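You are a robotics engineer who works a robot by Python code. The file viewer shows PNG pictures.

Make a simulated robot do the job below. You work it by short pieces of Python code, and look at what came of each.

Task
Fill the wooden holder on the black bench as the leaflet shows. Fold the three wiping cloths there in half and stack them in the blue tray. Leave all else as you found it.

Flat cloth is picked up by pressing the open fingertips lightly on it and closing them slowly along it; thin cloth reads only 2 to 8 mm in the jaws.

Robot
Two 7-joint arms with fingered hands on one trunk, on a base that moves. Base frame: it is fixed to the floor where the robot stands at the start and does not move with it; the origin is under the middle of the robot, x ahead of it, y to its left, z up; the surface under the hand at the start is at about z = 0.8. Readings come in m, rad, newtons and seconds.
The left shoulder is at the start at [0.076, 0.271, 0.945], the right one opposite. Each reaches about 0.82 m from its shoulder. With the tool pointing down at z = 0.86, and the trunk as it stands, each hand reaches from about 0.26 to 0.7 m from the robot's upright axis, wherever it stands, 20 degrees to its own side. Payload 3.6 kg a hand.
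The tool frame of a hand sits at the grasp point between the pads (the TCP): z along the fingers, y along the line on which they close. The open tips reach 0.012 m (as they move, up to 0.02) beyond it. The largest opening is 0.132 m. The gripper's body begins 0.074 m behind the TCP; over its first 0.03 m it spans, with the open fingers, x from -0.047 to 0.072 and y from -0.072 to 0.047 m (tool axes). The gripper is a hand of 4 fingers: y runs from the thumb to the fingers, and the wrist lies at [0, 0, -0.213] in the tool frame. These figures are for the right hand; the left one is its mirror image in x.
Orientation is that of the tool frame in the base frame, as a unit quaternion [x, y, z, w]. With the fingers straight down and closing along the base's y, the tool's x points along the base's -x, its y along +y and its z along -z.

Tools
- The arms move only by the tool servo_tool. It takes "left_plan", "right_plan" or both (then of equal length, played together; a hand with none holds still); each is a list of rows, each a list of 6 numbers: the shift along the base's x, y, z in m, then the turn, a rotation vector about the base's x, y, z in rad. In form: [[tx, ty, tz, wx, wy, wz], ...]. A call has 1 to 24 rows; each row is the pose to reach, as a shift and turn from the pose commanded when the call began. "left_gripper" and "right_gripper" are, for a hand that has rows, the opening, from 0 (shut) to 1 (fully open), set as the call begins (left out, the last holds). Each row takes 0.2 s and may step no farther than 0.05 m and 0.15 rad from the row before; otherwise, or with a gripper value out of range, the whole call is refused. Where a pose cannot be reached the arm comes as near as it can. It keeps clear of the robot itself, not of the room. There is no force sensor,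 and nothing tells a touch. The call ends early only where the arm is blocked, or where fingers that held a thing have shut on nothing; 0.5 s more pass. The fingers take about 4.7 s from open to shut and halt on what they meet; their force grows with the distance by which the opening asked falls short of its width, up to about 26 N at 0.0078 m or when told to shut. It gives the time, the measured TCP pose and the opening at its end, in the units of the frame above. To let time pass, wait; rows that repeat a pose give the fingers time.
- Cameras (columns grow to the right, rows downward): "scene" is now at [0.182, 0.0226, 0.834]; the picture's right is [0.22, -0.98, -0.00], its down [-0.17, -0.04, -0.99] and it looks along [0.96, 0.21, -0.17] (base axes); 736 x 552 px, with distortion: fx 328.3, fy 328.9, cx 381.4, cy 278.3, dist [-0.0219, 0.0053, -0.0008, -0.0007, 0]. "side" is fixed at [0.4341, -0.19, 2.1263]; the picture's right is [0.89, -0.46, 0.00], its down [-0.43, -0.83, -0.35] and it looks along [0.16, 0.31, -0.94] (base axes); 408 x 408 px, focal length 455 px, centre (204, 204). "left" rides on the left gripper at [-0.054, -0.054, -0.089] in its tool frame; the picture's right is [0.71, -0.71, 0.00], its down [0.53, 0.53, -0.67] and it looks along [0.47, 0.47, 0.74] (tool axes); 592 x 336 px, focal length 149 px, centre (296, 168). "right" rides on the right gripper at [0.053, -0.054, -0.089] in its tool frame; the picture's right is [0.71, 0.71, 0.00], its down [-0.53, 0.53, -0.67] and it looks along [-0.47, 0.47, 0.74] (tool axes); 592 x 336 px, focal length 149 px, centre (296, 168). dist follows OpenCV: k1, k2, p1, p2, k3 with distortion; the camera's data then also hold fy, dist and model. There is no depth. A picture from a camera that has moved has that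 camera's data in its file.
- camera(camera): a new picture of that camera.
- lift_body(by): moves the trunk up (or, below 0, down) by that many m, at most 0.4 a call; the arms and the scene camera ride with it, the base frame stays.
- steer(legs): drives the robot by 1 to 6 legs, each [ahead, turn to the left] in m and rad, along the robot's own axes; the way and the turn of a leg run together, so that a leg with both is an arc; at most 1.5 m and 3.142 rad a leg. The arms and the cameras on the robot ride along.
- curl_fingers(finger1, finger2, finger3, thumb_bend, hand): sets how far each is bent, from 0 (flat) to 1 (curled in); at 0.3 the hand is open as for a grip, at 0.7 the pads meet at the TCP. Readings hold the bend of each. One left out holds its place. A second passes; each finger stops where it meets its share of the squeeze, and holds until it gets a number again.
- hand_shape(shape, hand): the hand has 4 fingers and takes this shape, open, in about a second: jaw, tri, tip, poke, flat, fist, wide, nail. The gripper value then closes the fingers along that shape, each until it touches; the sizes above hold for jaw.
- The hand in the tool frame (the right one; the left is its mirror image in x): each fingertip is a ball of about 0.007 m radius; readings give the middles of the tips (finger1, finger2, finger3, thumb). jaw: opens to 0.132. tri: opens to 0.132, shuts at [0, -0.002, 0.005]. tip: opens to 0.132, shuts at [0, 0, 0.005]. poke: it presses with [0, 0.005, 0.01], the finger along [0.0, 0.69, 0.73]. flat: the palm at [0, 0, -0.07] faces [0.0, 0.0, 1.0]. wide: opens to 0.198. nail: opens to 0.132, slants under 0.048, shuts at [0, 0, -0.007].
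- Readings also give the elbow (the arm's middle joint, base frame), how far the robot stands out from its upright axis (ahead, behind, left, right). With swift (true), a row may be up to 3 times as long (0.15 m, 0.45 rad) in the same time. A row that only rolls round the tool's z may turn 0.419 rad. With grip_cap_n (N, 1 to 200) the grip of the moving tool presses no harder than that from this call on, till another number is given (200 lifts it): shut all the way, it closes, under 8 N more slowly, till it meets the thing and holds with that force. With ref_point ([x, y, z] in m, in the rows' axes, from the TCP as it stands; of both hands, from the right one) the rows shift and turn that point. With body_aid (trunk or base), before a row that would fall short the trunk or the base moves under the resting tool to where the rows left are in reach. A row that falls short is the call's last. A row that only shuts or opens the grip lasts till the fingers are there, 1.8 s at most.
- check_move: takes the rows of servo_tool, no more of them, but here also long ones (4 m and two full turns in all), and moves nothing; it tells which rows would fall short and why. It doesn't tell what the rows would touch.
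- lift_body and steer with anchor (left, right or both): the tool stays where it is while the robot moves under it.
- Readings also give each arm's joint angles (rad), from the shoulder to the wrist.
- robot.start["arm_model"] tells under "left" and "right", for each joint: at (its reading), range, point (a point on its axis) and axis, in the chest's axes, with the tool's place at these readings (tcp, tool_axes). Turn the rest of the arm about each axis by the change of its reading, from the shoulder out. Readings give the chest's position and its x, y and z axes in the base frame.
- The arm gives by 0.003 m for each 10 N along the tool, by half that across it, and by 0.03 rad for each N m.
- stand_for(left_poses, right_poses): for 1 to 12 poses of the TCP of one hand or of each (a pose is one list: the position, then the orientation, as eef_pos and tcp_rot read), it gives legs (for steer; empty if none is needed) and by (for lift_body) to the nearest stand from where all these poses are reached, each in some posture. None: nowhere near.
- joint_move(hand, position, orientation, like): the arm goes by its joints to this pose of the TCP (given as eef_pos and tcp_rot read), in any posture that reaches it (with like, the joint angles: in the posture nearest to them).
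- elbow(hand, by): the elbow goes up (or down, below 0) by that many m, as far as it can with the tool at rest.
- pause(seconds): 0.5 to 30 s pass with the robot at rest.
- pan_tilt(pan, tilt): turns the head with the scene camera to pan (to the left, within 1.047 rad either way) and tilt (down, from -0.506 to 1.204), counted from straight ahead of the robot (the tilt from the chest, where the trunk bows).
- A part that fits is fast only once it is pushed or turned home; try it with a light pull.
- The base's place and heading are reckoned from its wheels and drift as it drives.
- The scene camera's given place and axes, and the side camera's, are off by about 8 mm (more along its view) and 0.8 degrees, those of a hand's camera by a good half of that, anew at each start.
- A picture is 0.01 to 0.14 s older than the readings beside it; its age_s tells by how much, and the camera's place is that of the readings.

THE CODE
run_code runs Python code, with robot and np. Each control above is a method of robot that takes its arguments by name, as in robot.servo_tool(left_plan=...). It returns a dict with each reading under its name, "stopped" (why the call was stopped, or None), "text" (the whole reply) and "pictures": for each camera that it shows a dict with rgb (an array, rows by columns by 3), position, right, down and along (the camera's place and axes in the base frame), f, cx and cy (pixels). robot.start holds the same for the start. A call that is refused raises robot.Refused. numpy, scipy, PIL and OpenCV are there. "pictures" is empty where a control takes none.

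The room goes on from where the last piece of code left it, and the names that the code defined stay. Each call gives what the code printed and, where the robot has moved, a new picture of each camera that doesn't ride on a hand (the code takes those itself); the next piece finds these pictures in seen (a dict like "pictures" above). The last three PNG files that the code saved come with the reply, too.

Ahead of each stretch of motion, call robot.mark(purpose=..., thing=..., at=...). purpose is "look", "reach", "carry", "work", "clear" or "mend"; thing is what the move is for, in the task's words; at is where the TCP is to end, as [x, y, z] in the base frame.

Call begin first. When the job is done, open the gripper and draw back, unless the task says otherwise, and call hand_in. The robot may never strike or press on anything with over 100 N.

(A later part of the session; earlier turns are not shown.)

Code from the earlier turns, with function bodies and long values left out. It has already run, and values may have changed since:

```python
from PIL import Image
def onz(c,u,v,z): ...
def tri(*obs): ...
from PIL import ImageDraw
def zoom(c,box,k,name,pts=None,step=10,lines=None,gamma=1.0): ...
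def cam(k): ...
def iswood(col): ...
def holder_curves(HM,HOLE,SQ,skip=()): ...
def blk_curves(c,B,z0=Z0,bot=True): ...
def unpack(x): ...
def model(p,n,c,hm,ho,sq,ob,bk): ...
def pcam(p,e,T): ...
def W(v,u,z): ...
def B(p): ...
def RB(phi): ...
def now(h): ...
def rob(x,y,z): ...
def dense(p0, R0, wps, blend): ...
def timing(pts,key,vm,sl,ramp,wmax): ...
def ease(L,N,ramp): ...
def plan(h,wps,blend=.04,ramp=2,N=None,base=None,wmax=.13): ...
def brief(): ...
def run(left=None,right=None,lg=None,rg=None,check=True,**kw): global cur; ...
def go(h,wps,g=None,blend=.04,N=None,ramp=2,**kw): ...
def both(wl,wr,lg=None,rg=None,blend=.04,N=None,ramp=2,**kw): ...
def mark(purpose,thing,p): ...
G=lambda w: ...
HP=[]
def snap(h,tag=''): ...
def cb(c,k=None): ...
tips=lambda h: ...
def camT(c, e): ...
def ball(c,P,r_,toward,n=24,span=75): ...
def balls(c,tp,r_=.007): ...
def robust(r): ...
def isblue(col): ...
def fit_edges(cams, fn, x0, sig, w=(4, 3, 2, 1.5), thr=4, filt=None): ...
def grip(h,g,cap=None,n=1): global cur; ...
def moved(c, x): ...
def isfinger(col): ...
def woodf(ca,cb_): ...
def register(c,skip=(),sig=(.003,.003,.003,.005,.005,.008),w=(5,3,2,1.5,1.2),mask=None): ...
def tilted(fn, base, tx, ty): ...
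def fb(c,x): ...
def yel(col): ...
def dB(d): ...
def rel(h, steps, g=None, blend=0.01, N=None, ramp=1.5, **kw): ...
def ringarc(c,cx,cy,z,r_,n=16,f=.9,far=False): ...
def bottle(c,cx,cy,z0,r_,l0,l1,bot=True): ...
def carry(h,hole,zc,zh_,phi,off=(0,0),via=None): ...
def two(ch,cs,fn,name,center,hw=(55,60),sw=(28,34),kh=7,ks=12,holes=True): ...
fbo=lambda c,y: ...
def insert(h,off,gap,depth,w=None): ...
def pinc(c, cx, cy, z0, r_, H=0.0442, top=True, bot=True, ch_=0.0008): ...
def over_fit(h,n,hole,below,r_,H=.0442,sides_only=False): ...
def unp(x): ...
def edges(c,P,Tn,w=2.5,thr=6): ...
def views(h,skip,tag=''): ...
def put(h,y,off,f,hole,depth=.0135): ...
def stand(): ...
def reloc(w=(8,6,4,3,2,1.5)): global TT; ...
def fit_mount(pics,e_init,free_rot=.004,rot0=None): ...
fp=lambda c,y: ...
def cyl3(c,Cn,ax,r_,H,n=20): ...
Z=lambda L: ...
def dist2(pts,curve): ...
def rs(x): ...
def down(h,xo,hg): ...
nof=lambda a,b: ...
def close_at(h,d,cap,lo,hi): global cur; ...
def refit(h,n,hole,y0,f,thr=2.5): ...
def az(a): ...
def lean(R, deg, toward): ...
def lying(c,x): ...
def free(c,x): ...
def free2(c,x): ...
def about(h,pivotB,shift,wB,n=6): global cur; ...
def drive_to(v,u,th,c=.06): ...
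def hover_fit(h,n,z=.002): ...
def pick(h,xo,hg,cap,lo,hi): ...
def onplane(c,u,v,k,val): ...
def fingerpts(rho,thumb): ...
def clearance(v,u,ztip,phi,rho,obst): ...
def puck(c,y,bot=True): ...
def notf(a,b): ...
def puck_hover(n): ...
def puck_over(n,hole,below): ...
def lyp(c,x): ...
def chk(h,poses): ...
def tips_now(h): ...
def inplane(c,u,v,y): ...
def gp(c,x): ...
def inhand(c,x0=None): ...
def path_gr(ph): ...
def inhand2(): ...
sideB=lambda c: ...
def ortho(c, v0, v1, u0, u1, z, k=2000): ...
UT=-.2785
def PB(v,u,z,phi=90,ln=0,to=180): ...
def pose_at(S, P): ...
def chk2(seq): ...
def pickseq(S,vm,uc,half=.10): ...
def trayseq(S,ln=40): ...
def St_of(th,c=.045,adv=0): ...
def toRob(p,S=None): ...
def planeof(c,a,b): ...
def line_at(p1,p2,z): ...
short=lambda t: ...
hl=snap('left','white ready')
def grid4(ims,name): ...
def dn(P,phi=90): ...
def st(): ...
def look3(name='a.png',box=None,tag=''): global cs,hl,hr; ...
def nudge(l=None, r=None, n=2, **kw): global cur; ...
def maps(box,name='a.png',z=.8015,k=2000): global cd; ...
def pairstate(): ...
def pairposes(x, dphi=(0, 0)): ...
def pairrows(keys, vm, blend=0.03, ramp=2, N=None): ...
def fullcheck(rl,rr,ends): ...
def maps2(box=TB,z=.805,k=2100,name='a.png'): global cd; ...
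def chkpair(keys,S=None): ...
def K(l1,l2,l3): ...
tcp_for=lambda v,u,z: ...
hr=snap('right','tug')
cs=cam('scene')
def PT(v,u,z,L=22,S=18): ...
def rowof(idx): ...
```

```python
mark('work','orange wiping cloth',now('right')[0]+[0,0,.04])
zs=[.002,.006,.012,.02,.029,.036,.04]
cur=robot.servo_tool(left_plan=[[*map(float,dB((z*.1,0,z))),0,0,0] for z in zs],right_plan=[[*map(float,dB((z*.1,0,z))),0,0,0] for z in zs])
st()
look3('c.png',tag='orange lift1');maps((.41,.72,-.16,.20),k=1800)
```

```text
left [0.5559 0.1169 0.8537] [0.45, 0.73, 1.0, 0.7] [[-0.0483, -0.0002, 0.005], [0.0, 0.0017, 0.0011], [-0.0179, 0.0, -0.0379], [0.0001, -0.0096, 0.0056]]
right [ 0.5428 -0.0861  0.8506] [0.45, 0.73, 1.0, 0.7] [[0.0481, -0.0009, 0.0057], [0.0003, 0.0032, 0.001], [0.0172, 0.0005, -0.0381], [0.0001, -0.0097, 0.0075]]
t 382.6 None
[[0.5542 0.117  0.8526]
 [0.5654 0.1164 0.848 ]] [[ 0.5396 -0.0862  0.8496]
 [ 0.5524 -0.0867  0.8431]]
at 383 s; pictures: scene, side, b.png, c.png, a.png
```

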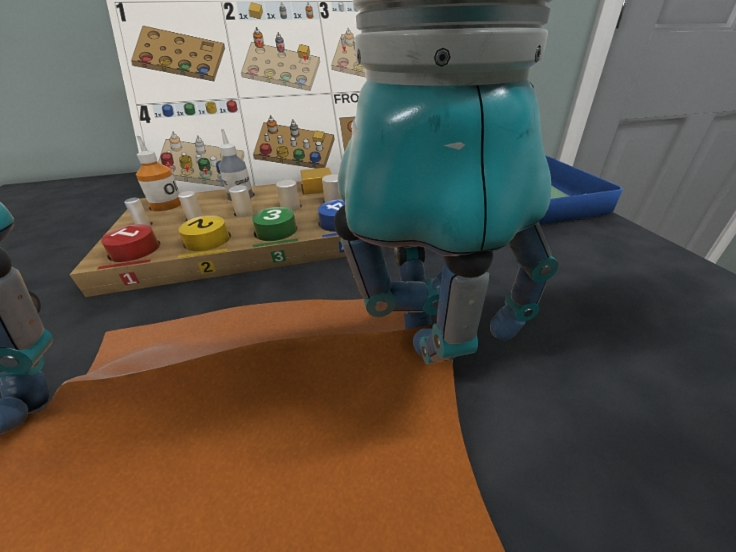

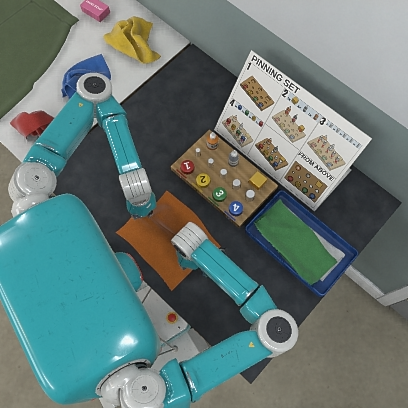

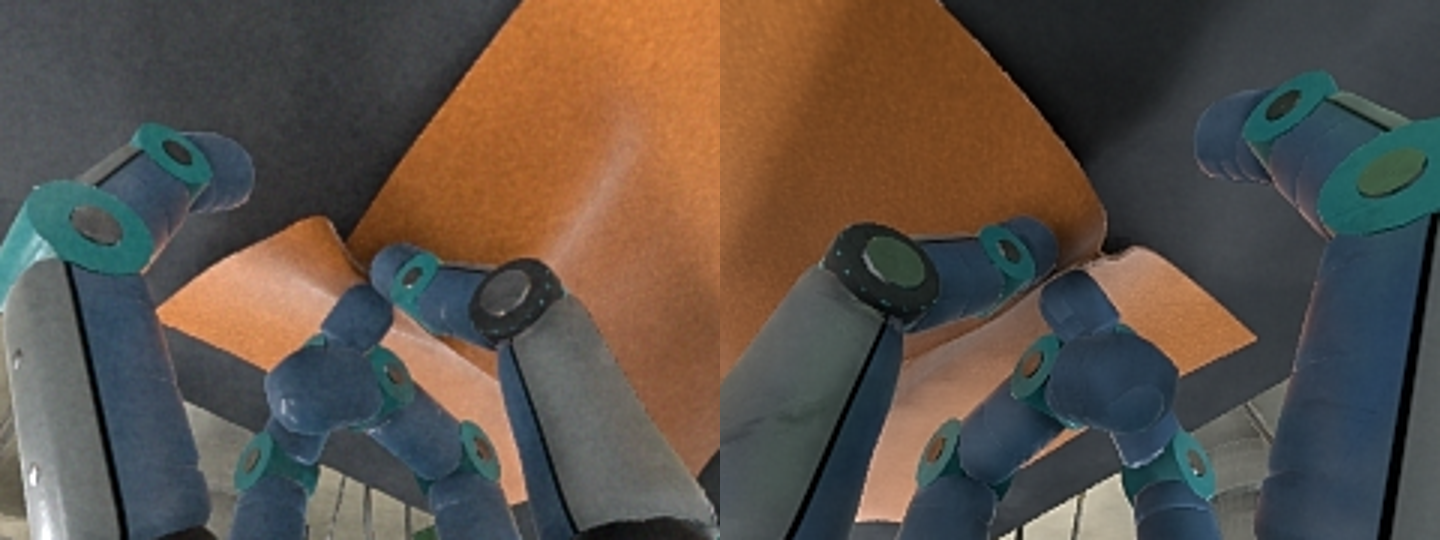

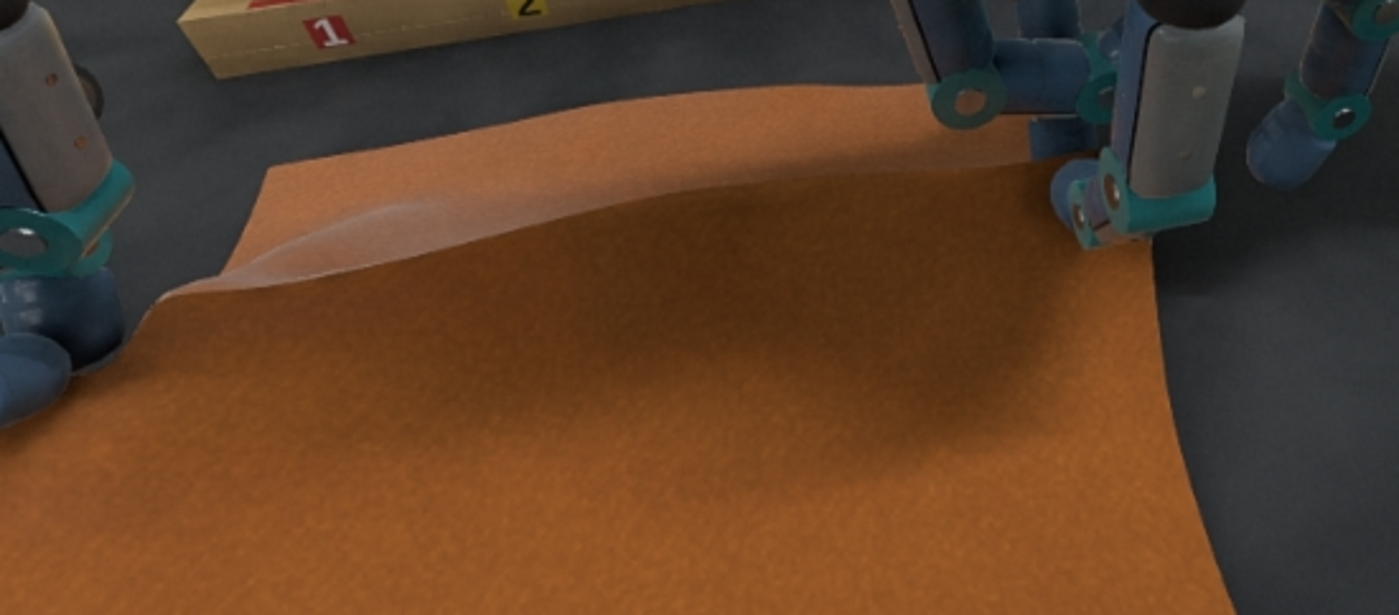

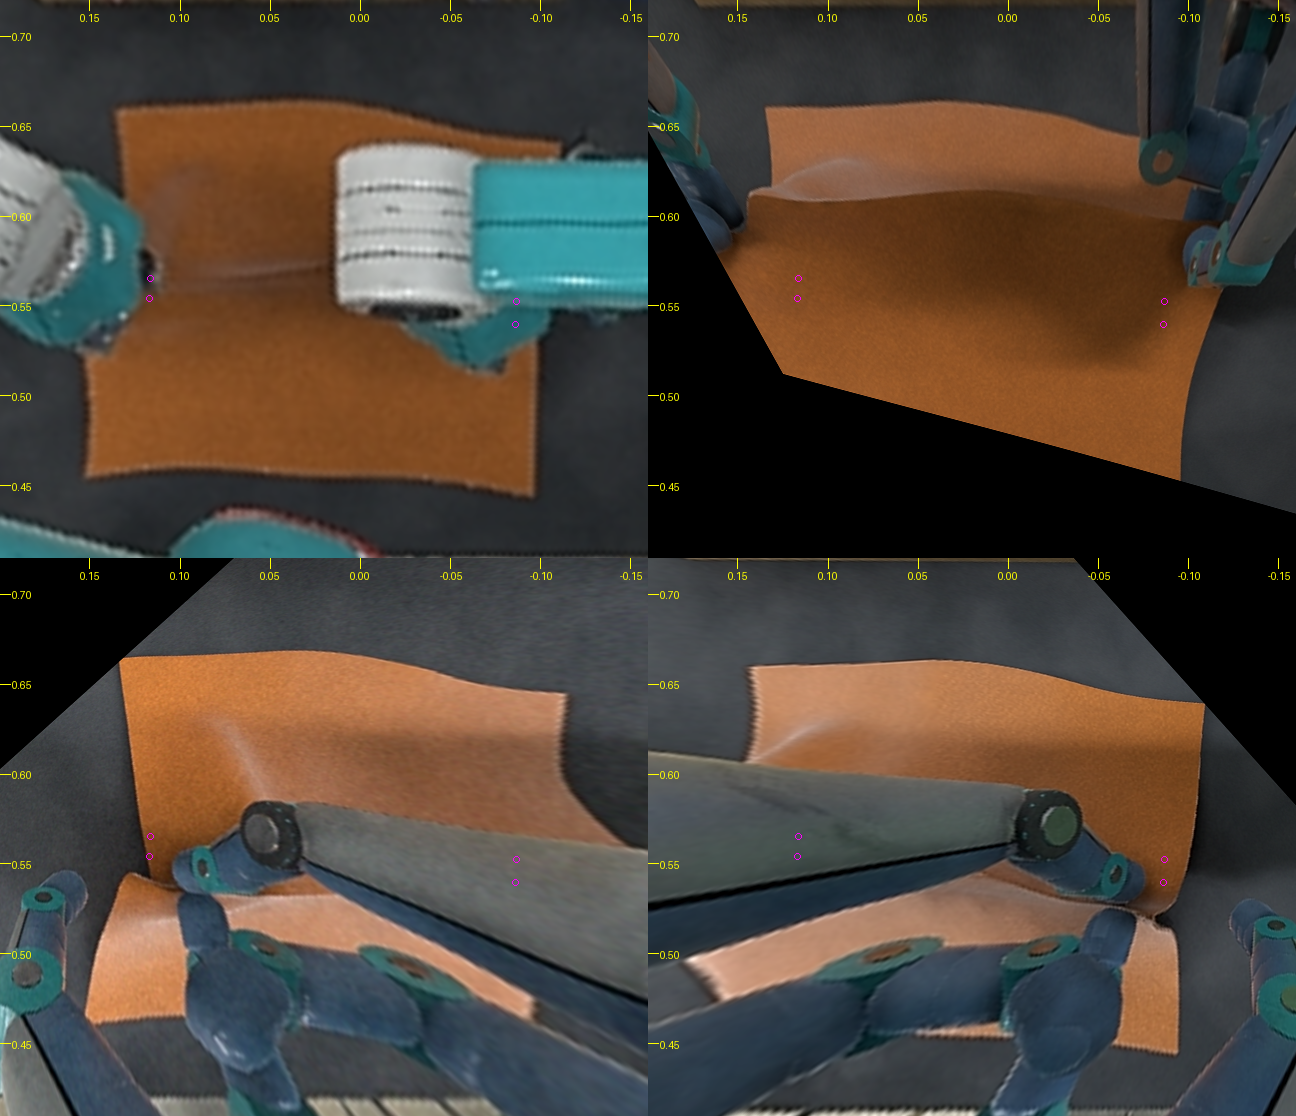

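```python
x=pairstate();print(x);hw=x[5];dz=.0017
keys=[[.57,.012,.895,87,0,hw,dz],[.60,-.015,.95,88,0,hw,dz],[.63,-.14,.978,90,0,hw,dz],[.66,-.26,.98,90,2,hw,dz],[.745,UT,.975,90,5,hw,dz]]
rl,rr=pairrows(keys,[.012,.018,.025,.025,.018],blend=.04,ramp=3)
ends=[[.742,UT,.94,90,6,hw,dz],[.758,UT,.918,90,7,hw,dz],[.818,UT,.872,90,18,hw,dz],[.84,UT,.858,90,24,hw,dz]]
print(len(rl),fullcheck(rl,rr,ends))
```

```text
[ 0.5493  0.0154  0.8521 86.2998 -0.241   0.1017  0.0015]
26 every row is in reach
at 383 s; pictures: scene, side
```

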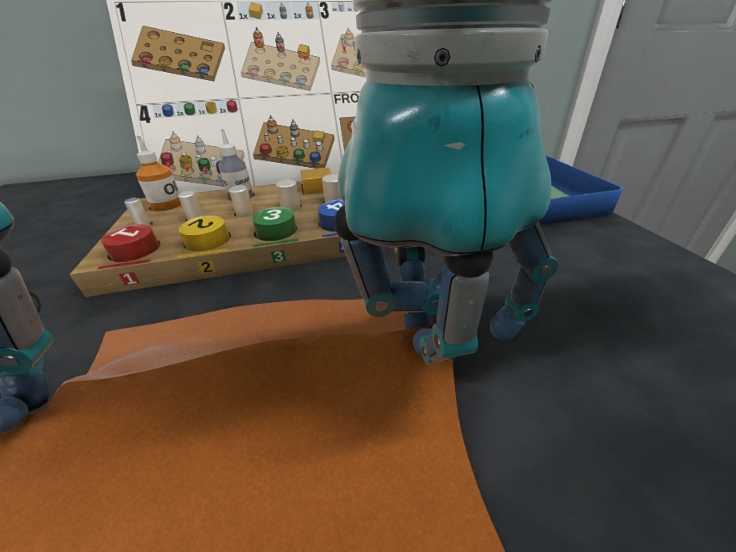

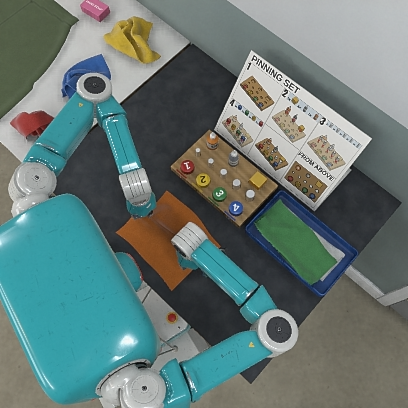

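```python
keys=[[.568,.012,.895,87,0,hw,dz],[.595,-.005,.95,88,0,hw,dz],[.612,-.06,.972,89,0,hw,dz]]
rl,rr=pairrows(keys,[.012,.016,.02],blend=.04,ramp=2.5)
mark('work','orange wiping cloth',pairposes(np.array(keys[-1]))[1][0])
run(rl,rr)
st();print(pairstate())
look3('c.png',box=(0,0,736,480),tag='orange hanging')
```

```text
left [0.6145 0.0415 0.9736] [0.45, 0.73, 1.0, 0.7] [[-0.0483, -0.0002, 0.005], [0.0, 0.0017, 0.0011], [-0.0179, 0.0, -0.0379], [0.0006, -0.0082, 0.0063]]
right [ 0.6105 -0.1621  0.9697] [0.45, 0.73, 1.0, 0.7] [[0.0481, -0.0009, 0.0057], [0.0003, 0.0032, 0.001], [0.0172, 0.0005, -0.0381], [0.0001, -0.0097, 0.0075]]
t 385.9 None
[ 0.6125 -0.0603  0.9717 88.8744 -0.0465  0.1018  0.002 ]
at 387 s; pictures: scene, side, b.png, c.png
```

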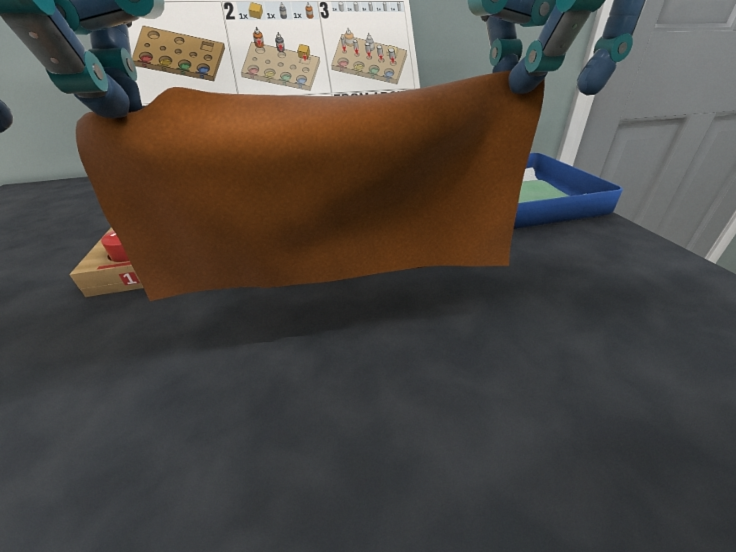

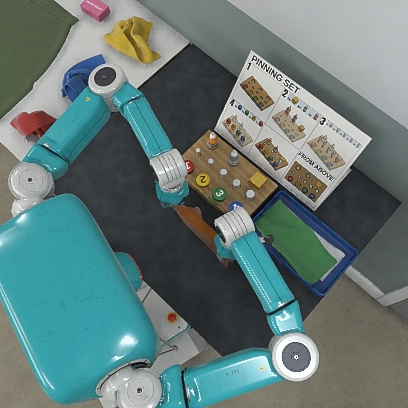

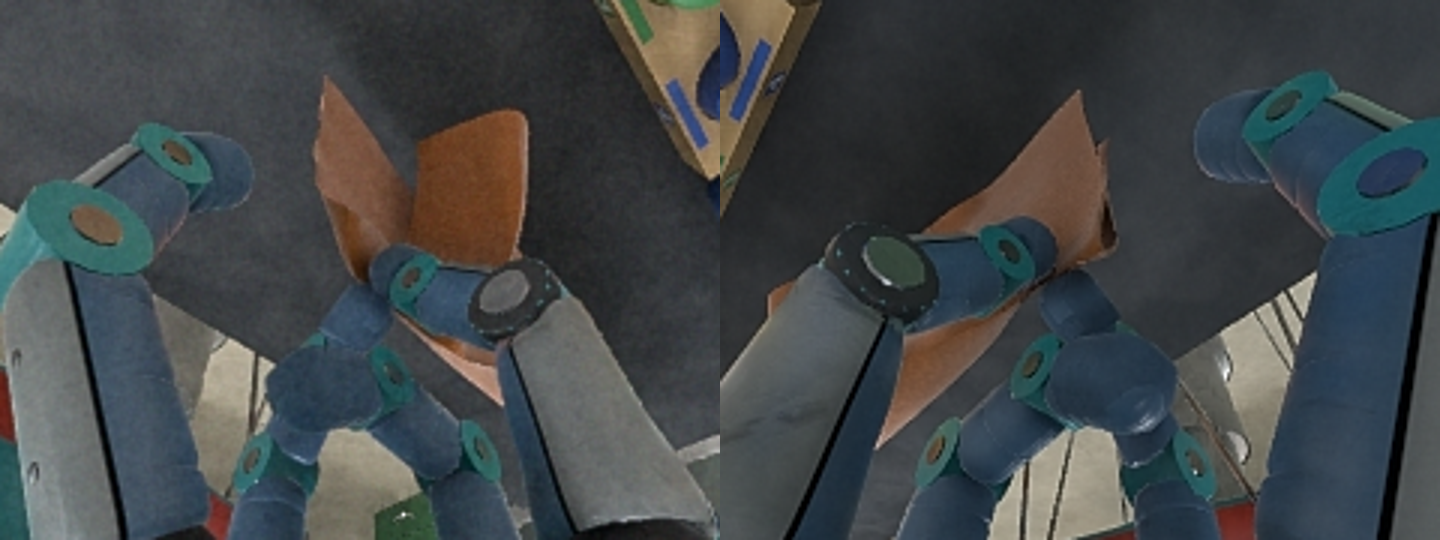

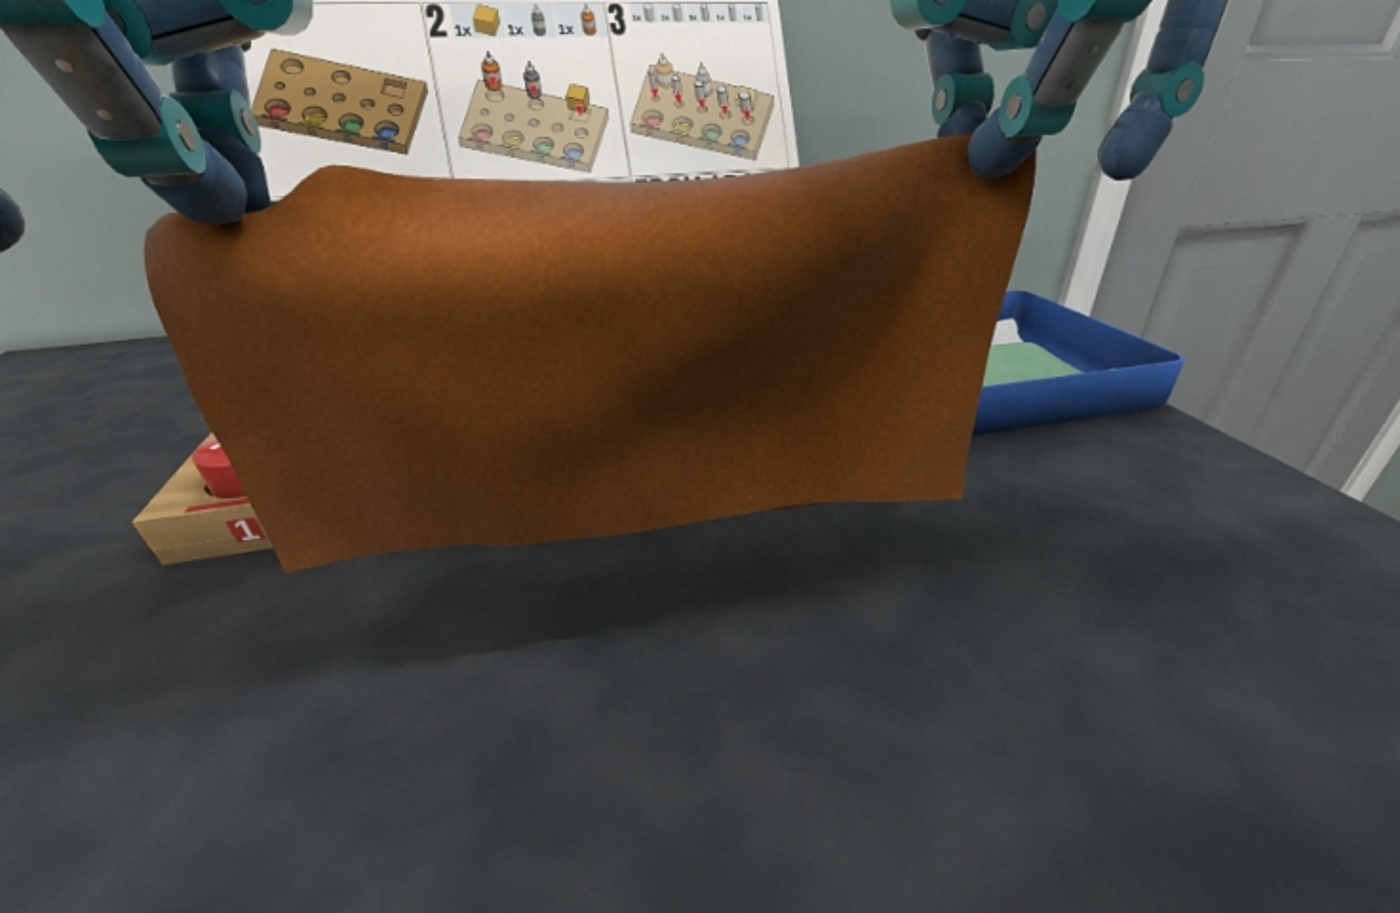

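```python
cd=cam('side')
a=zoom(hl,(266,70,366,200),7,None,step=10);b=zoom(hr,(180,70,320,200),7,None,step=10)
Image.fromarray(np.concatenate([np.array(a),np.array(b)],1)).save('b.png')
zoom(cd,(155,185,255,285),9,'a.png',step=10)
c2=cb(cs,'scene');L=cb(hl);Rr=cb(hr)
print('near L',tri((c2,150.5,300.5),(L,176+327/3-.5,60+75/3-.5)))
print('near R',tri((c2,508.5,265),(Rr,176+(1107-720)/3-.5,60+140/3-.5)))
for z in(.84,.85,.86,.87,.88): print(z,'farL',onz(L,315.5,107.2,z),'flute',onz(L,349,97,z),'farR',onz(Rr,176+(1080-720)/3-.5,60+88/3-.5,z))
```

```text
near L (array([0.6231, 0.0727, 0.8494]), [0.0004, 0.0004])
near R (array([ 0.5935, -0.1713,  0.8509]), [0.0021, 0.0021])
0.84 farL [0.6301 0.0193 0.84  ] flute [ 0.6717 -0.0042  0.84  ] farR [ 0.6162 -0.1745  0.84  ]
0.85 farL [0.6317 0.0227 0.85  ] flute [0.6714 0.0003 0.85  ] farR [ 0.6179 -0.1764  0.85  ]
0.86 farL [0.6334 0.0261 0.86  ] flute [0.6712 0.0048 0.86  ] farR [ 0.6195 -0.1782  0.86  ]
0.87 farL [0.635  0.0296 0.87  ] flute [0.6709 0.0093 0.87  ] farR [ 0.6211 -0.1801  0.87  ]
0.88 farL [0.6366 0.033  0.88  ] flute [0.6707 0.0138 0.88  ] farR [ 0.6228 -0.1819  0.88  ]
at 387 s; pictures: b.png, a.png
```

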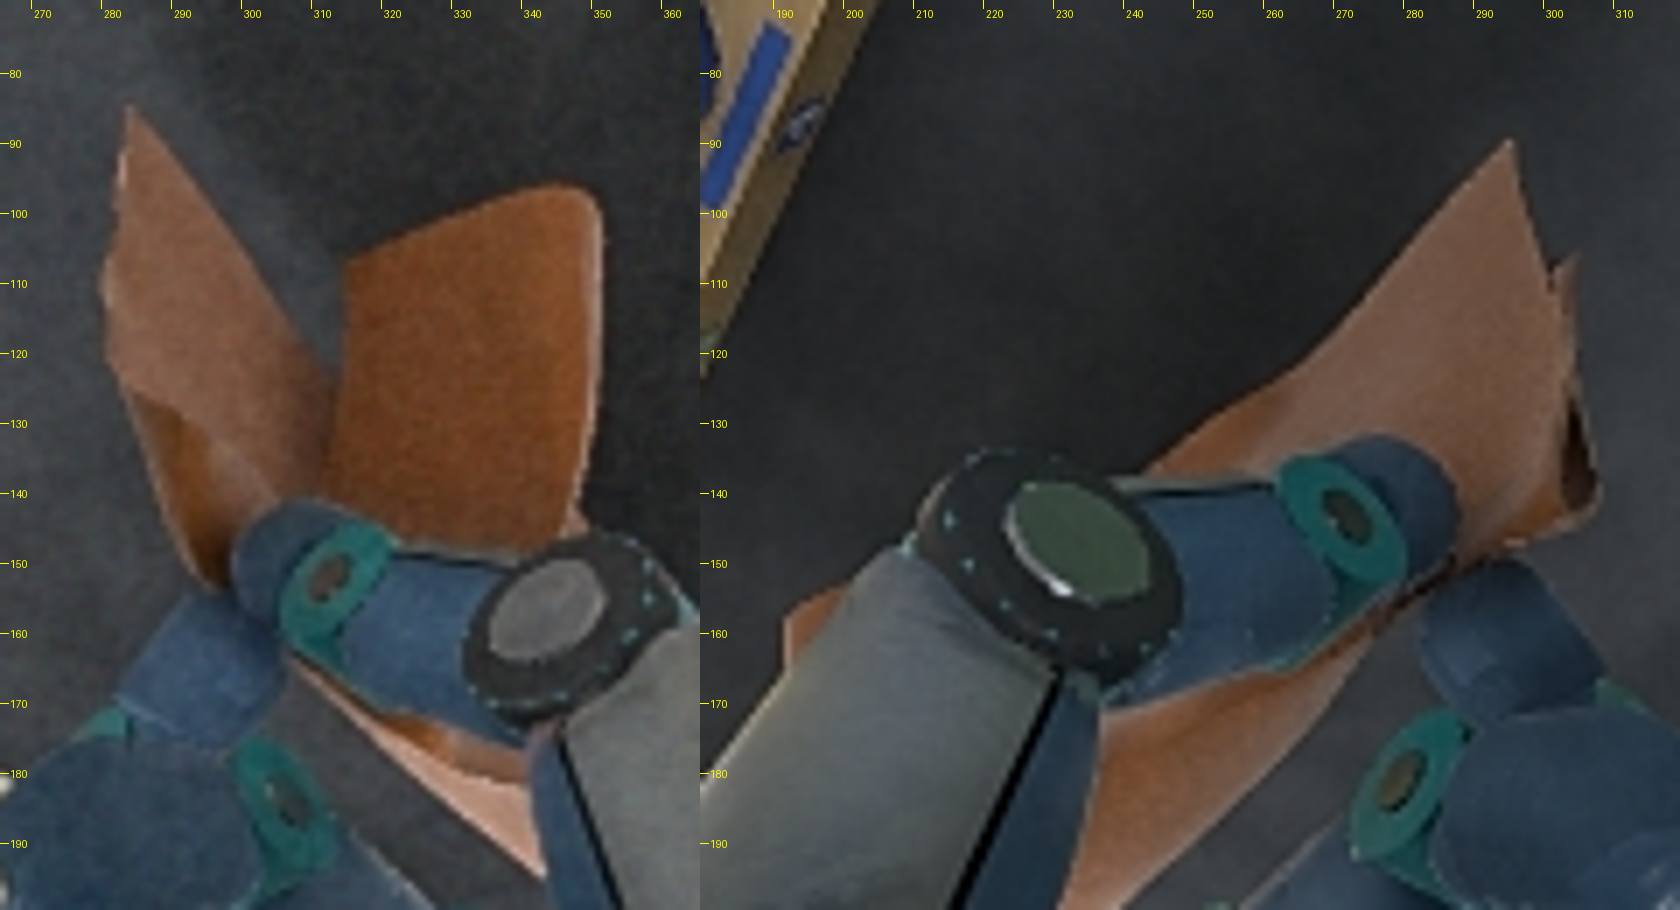

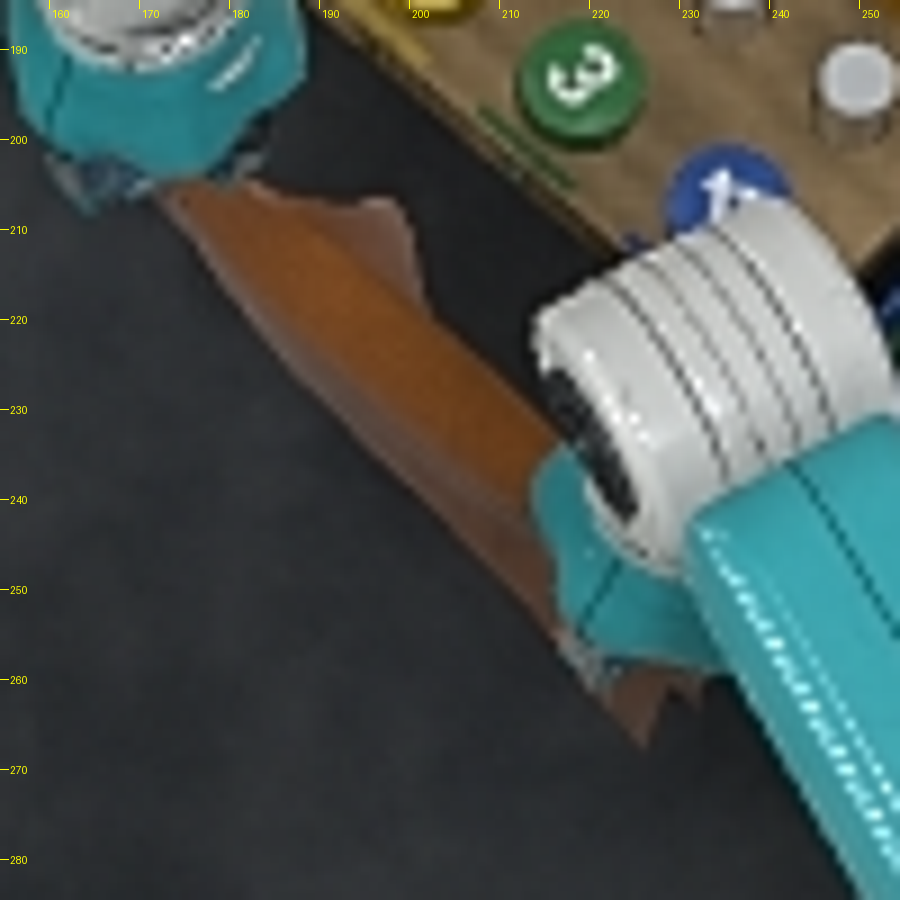

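```python
def strip(idx,k=2.4):
    out=[]
    for i in idx:
        c=HP[i];im=zoom(c,(226,50,386,200),k*.92,None,step=0);ImageDraw.Draw(im).text((3,3),'%d %s %s'%(i,c['hand'],c['tag']),fill=(255,255,0));out.append(np.array(im))
    return np.concatenate(out,1)
Image.fromarray(np.concatenate([strip([97,98,99,100]),strip([101,102,103,104]),strip([118,119,122,123])],0)).save('a.png')
```

```text
at 387 s; pictures: a.png
```

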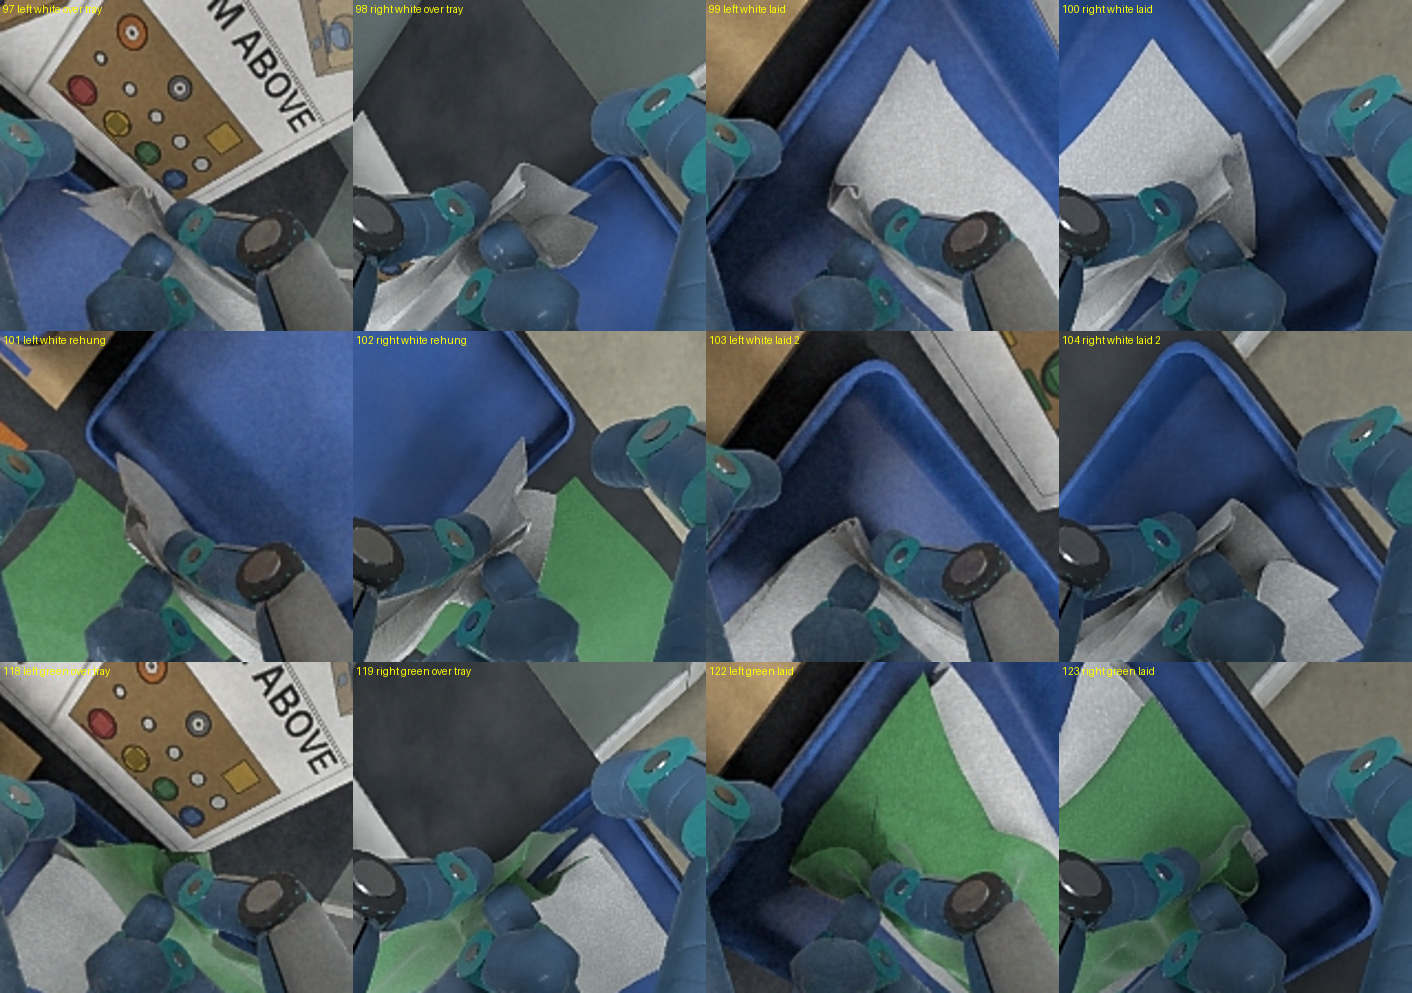

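```python
UO=-.283
keys=[[.635,-.18,.98,90,0,hw,dz],[.70,-.275,.985,90,8,hw,dz],[.80,UO,.98,90,25,hw,dz],[.866,UO,.966,90,37,hw,dz]]
rl,rr=pairrows(keys,[.028,.028,.024,.018],blend=.05,ramp=3)
ends=[[.864,UO,.94,90,36,hw,dz],[.838,UO,.912,90,34,hw,dz],[.785,UO,.86,90,32,hw,dz]]
print(len(rl),fullcheck(rl,rr,ends))
```

```text
21 every row is in reach
at 387 s; pictures: scene, side
```

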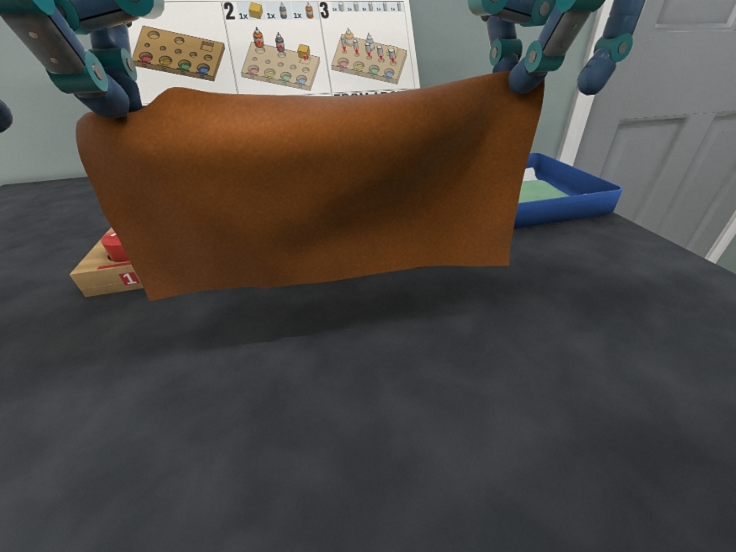

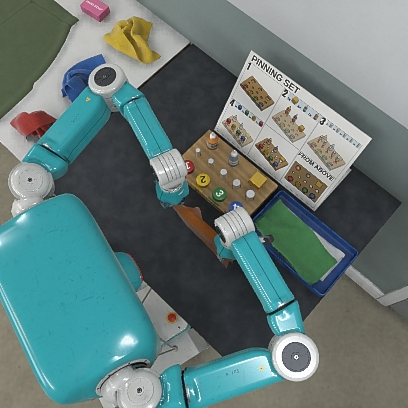

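```python
mark('carry','orange wiping cloth',pairposes(np.array(keys[-1]))[1][0])
run(rl,rr)
st();print(pairstate())
look3('c.png',tag='orange over tray')
cd=cam('side');zoom(cd,(235,175,375,305),7,'a.png',step=10)
```

```text
left [ 0.8653 -0.1817  0.9677] [0.45, 0.73, 1.0, 0.7] [[-0.0483, -0.0002, 0.005], [0.0, 0.0017, 0.0011], [-0.0179, 0.0, -0.0379], [0.0006, -0.0082, 0.0063]]
right [ 0.8657 -0.385   0.9645] [0.45, 0.73, 1.0, 0.7] [[0.0481, -0.0009, 0.0057], [0.0001, 0.0018, 0.0012], [0.0172, 0.0005, -0.0381], [0.0001, -0.0097, 0.0075]]
t 391.6 None
[ 0.8655 -0.2833  0.9661 90.1048 37.1588  0.1016  0.0016]
at 393 s; pictures: scene, side, b.png, c.png, a.png
```

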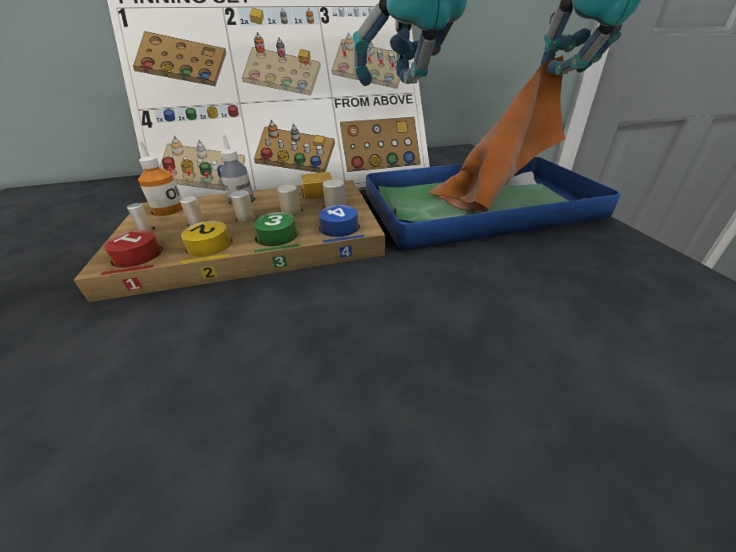

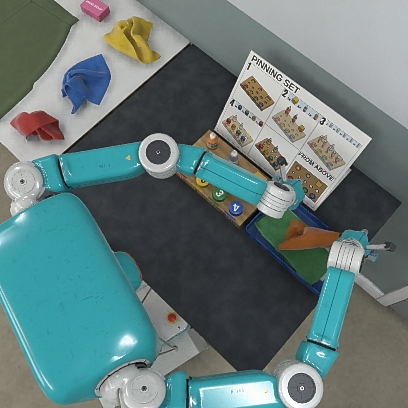

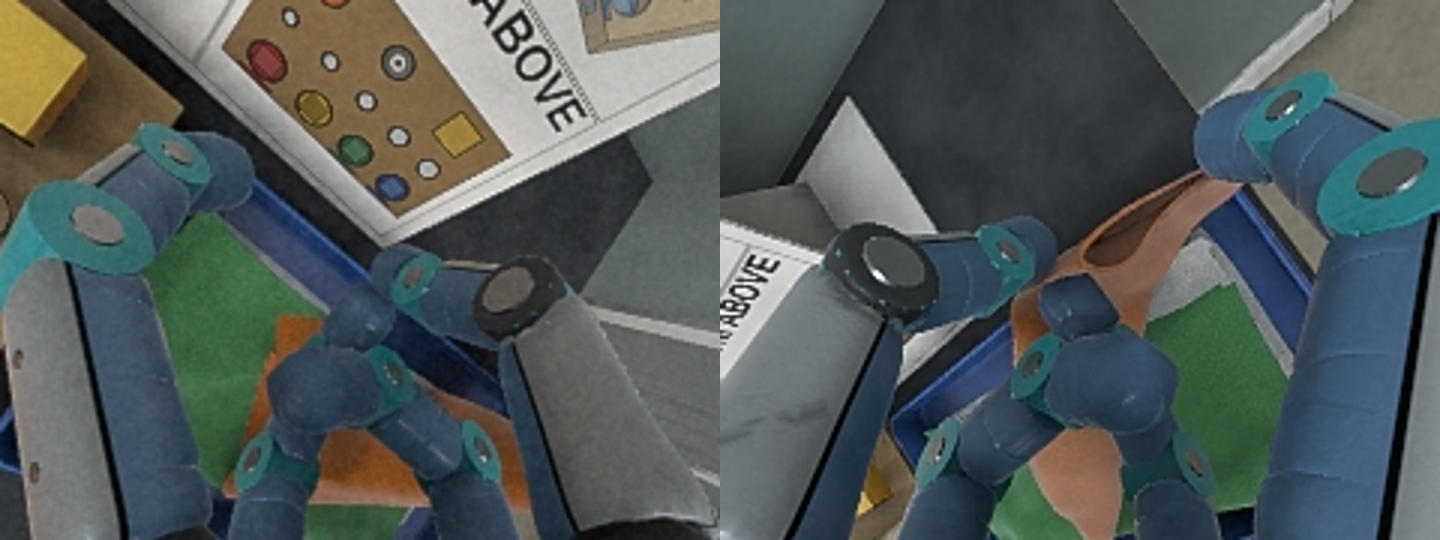

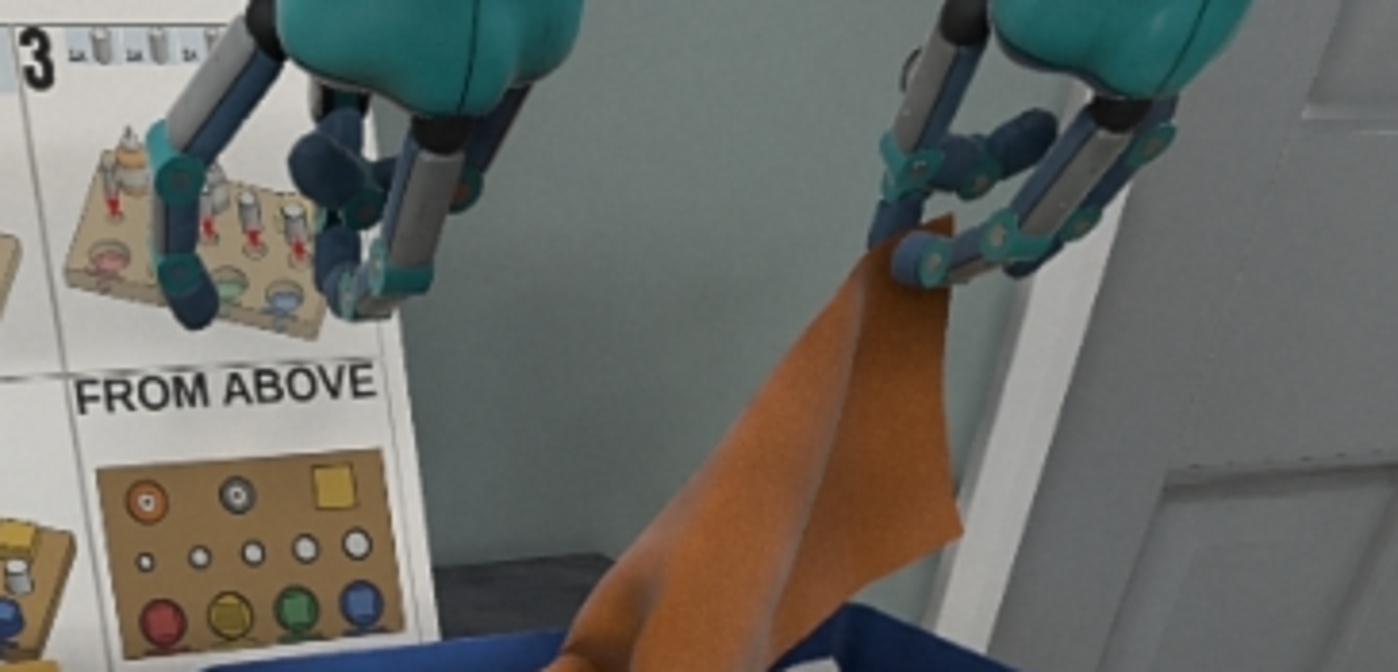

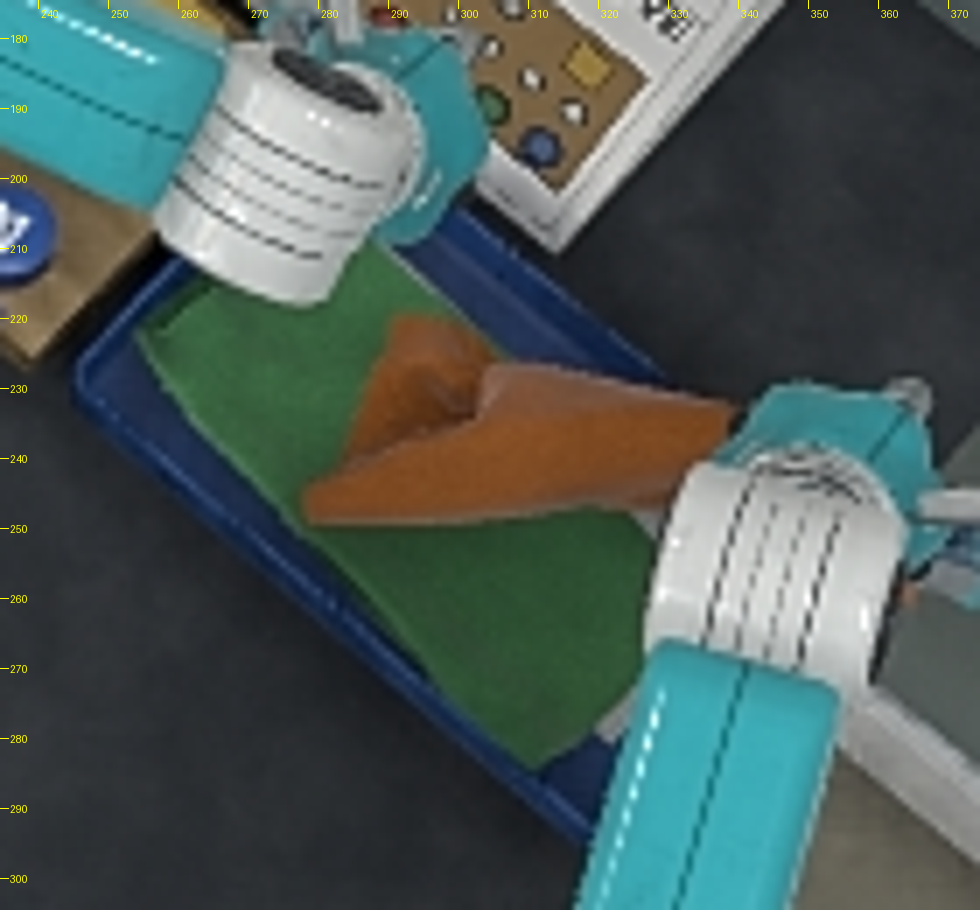

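```python
zoom(cs,(400,40,600,230),7,'a.png',step=10)
a=zoom(hl,(230,140,380,260),5,None,step=10);b=zoom(hr,(240,105,390,225+40),5,None,step=10)
im=Image.new('RGB',(1500,800));im.paste(a,(0,0));im.paste(b,(750,0));im.save('b.png')
maps2(z=.818,name='c.png')
```

```text
at 393 s; pictures: a.png, b.png, c.png
```

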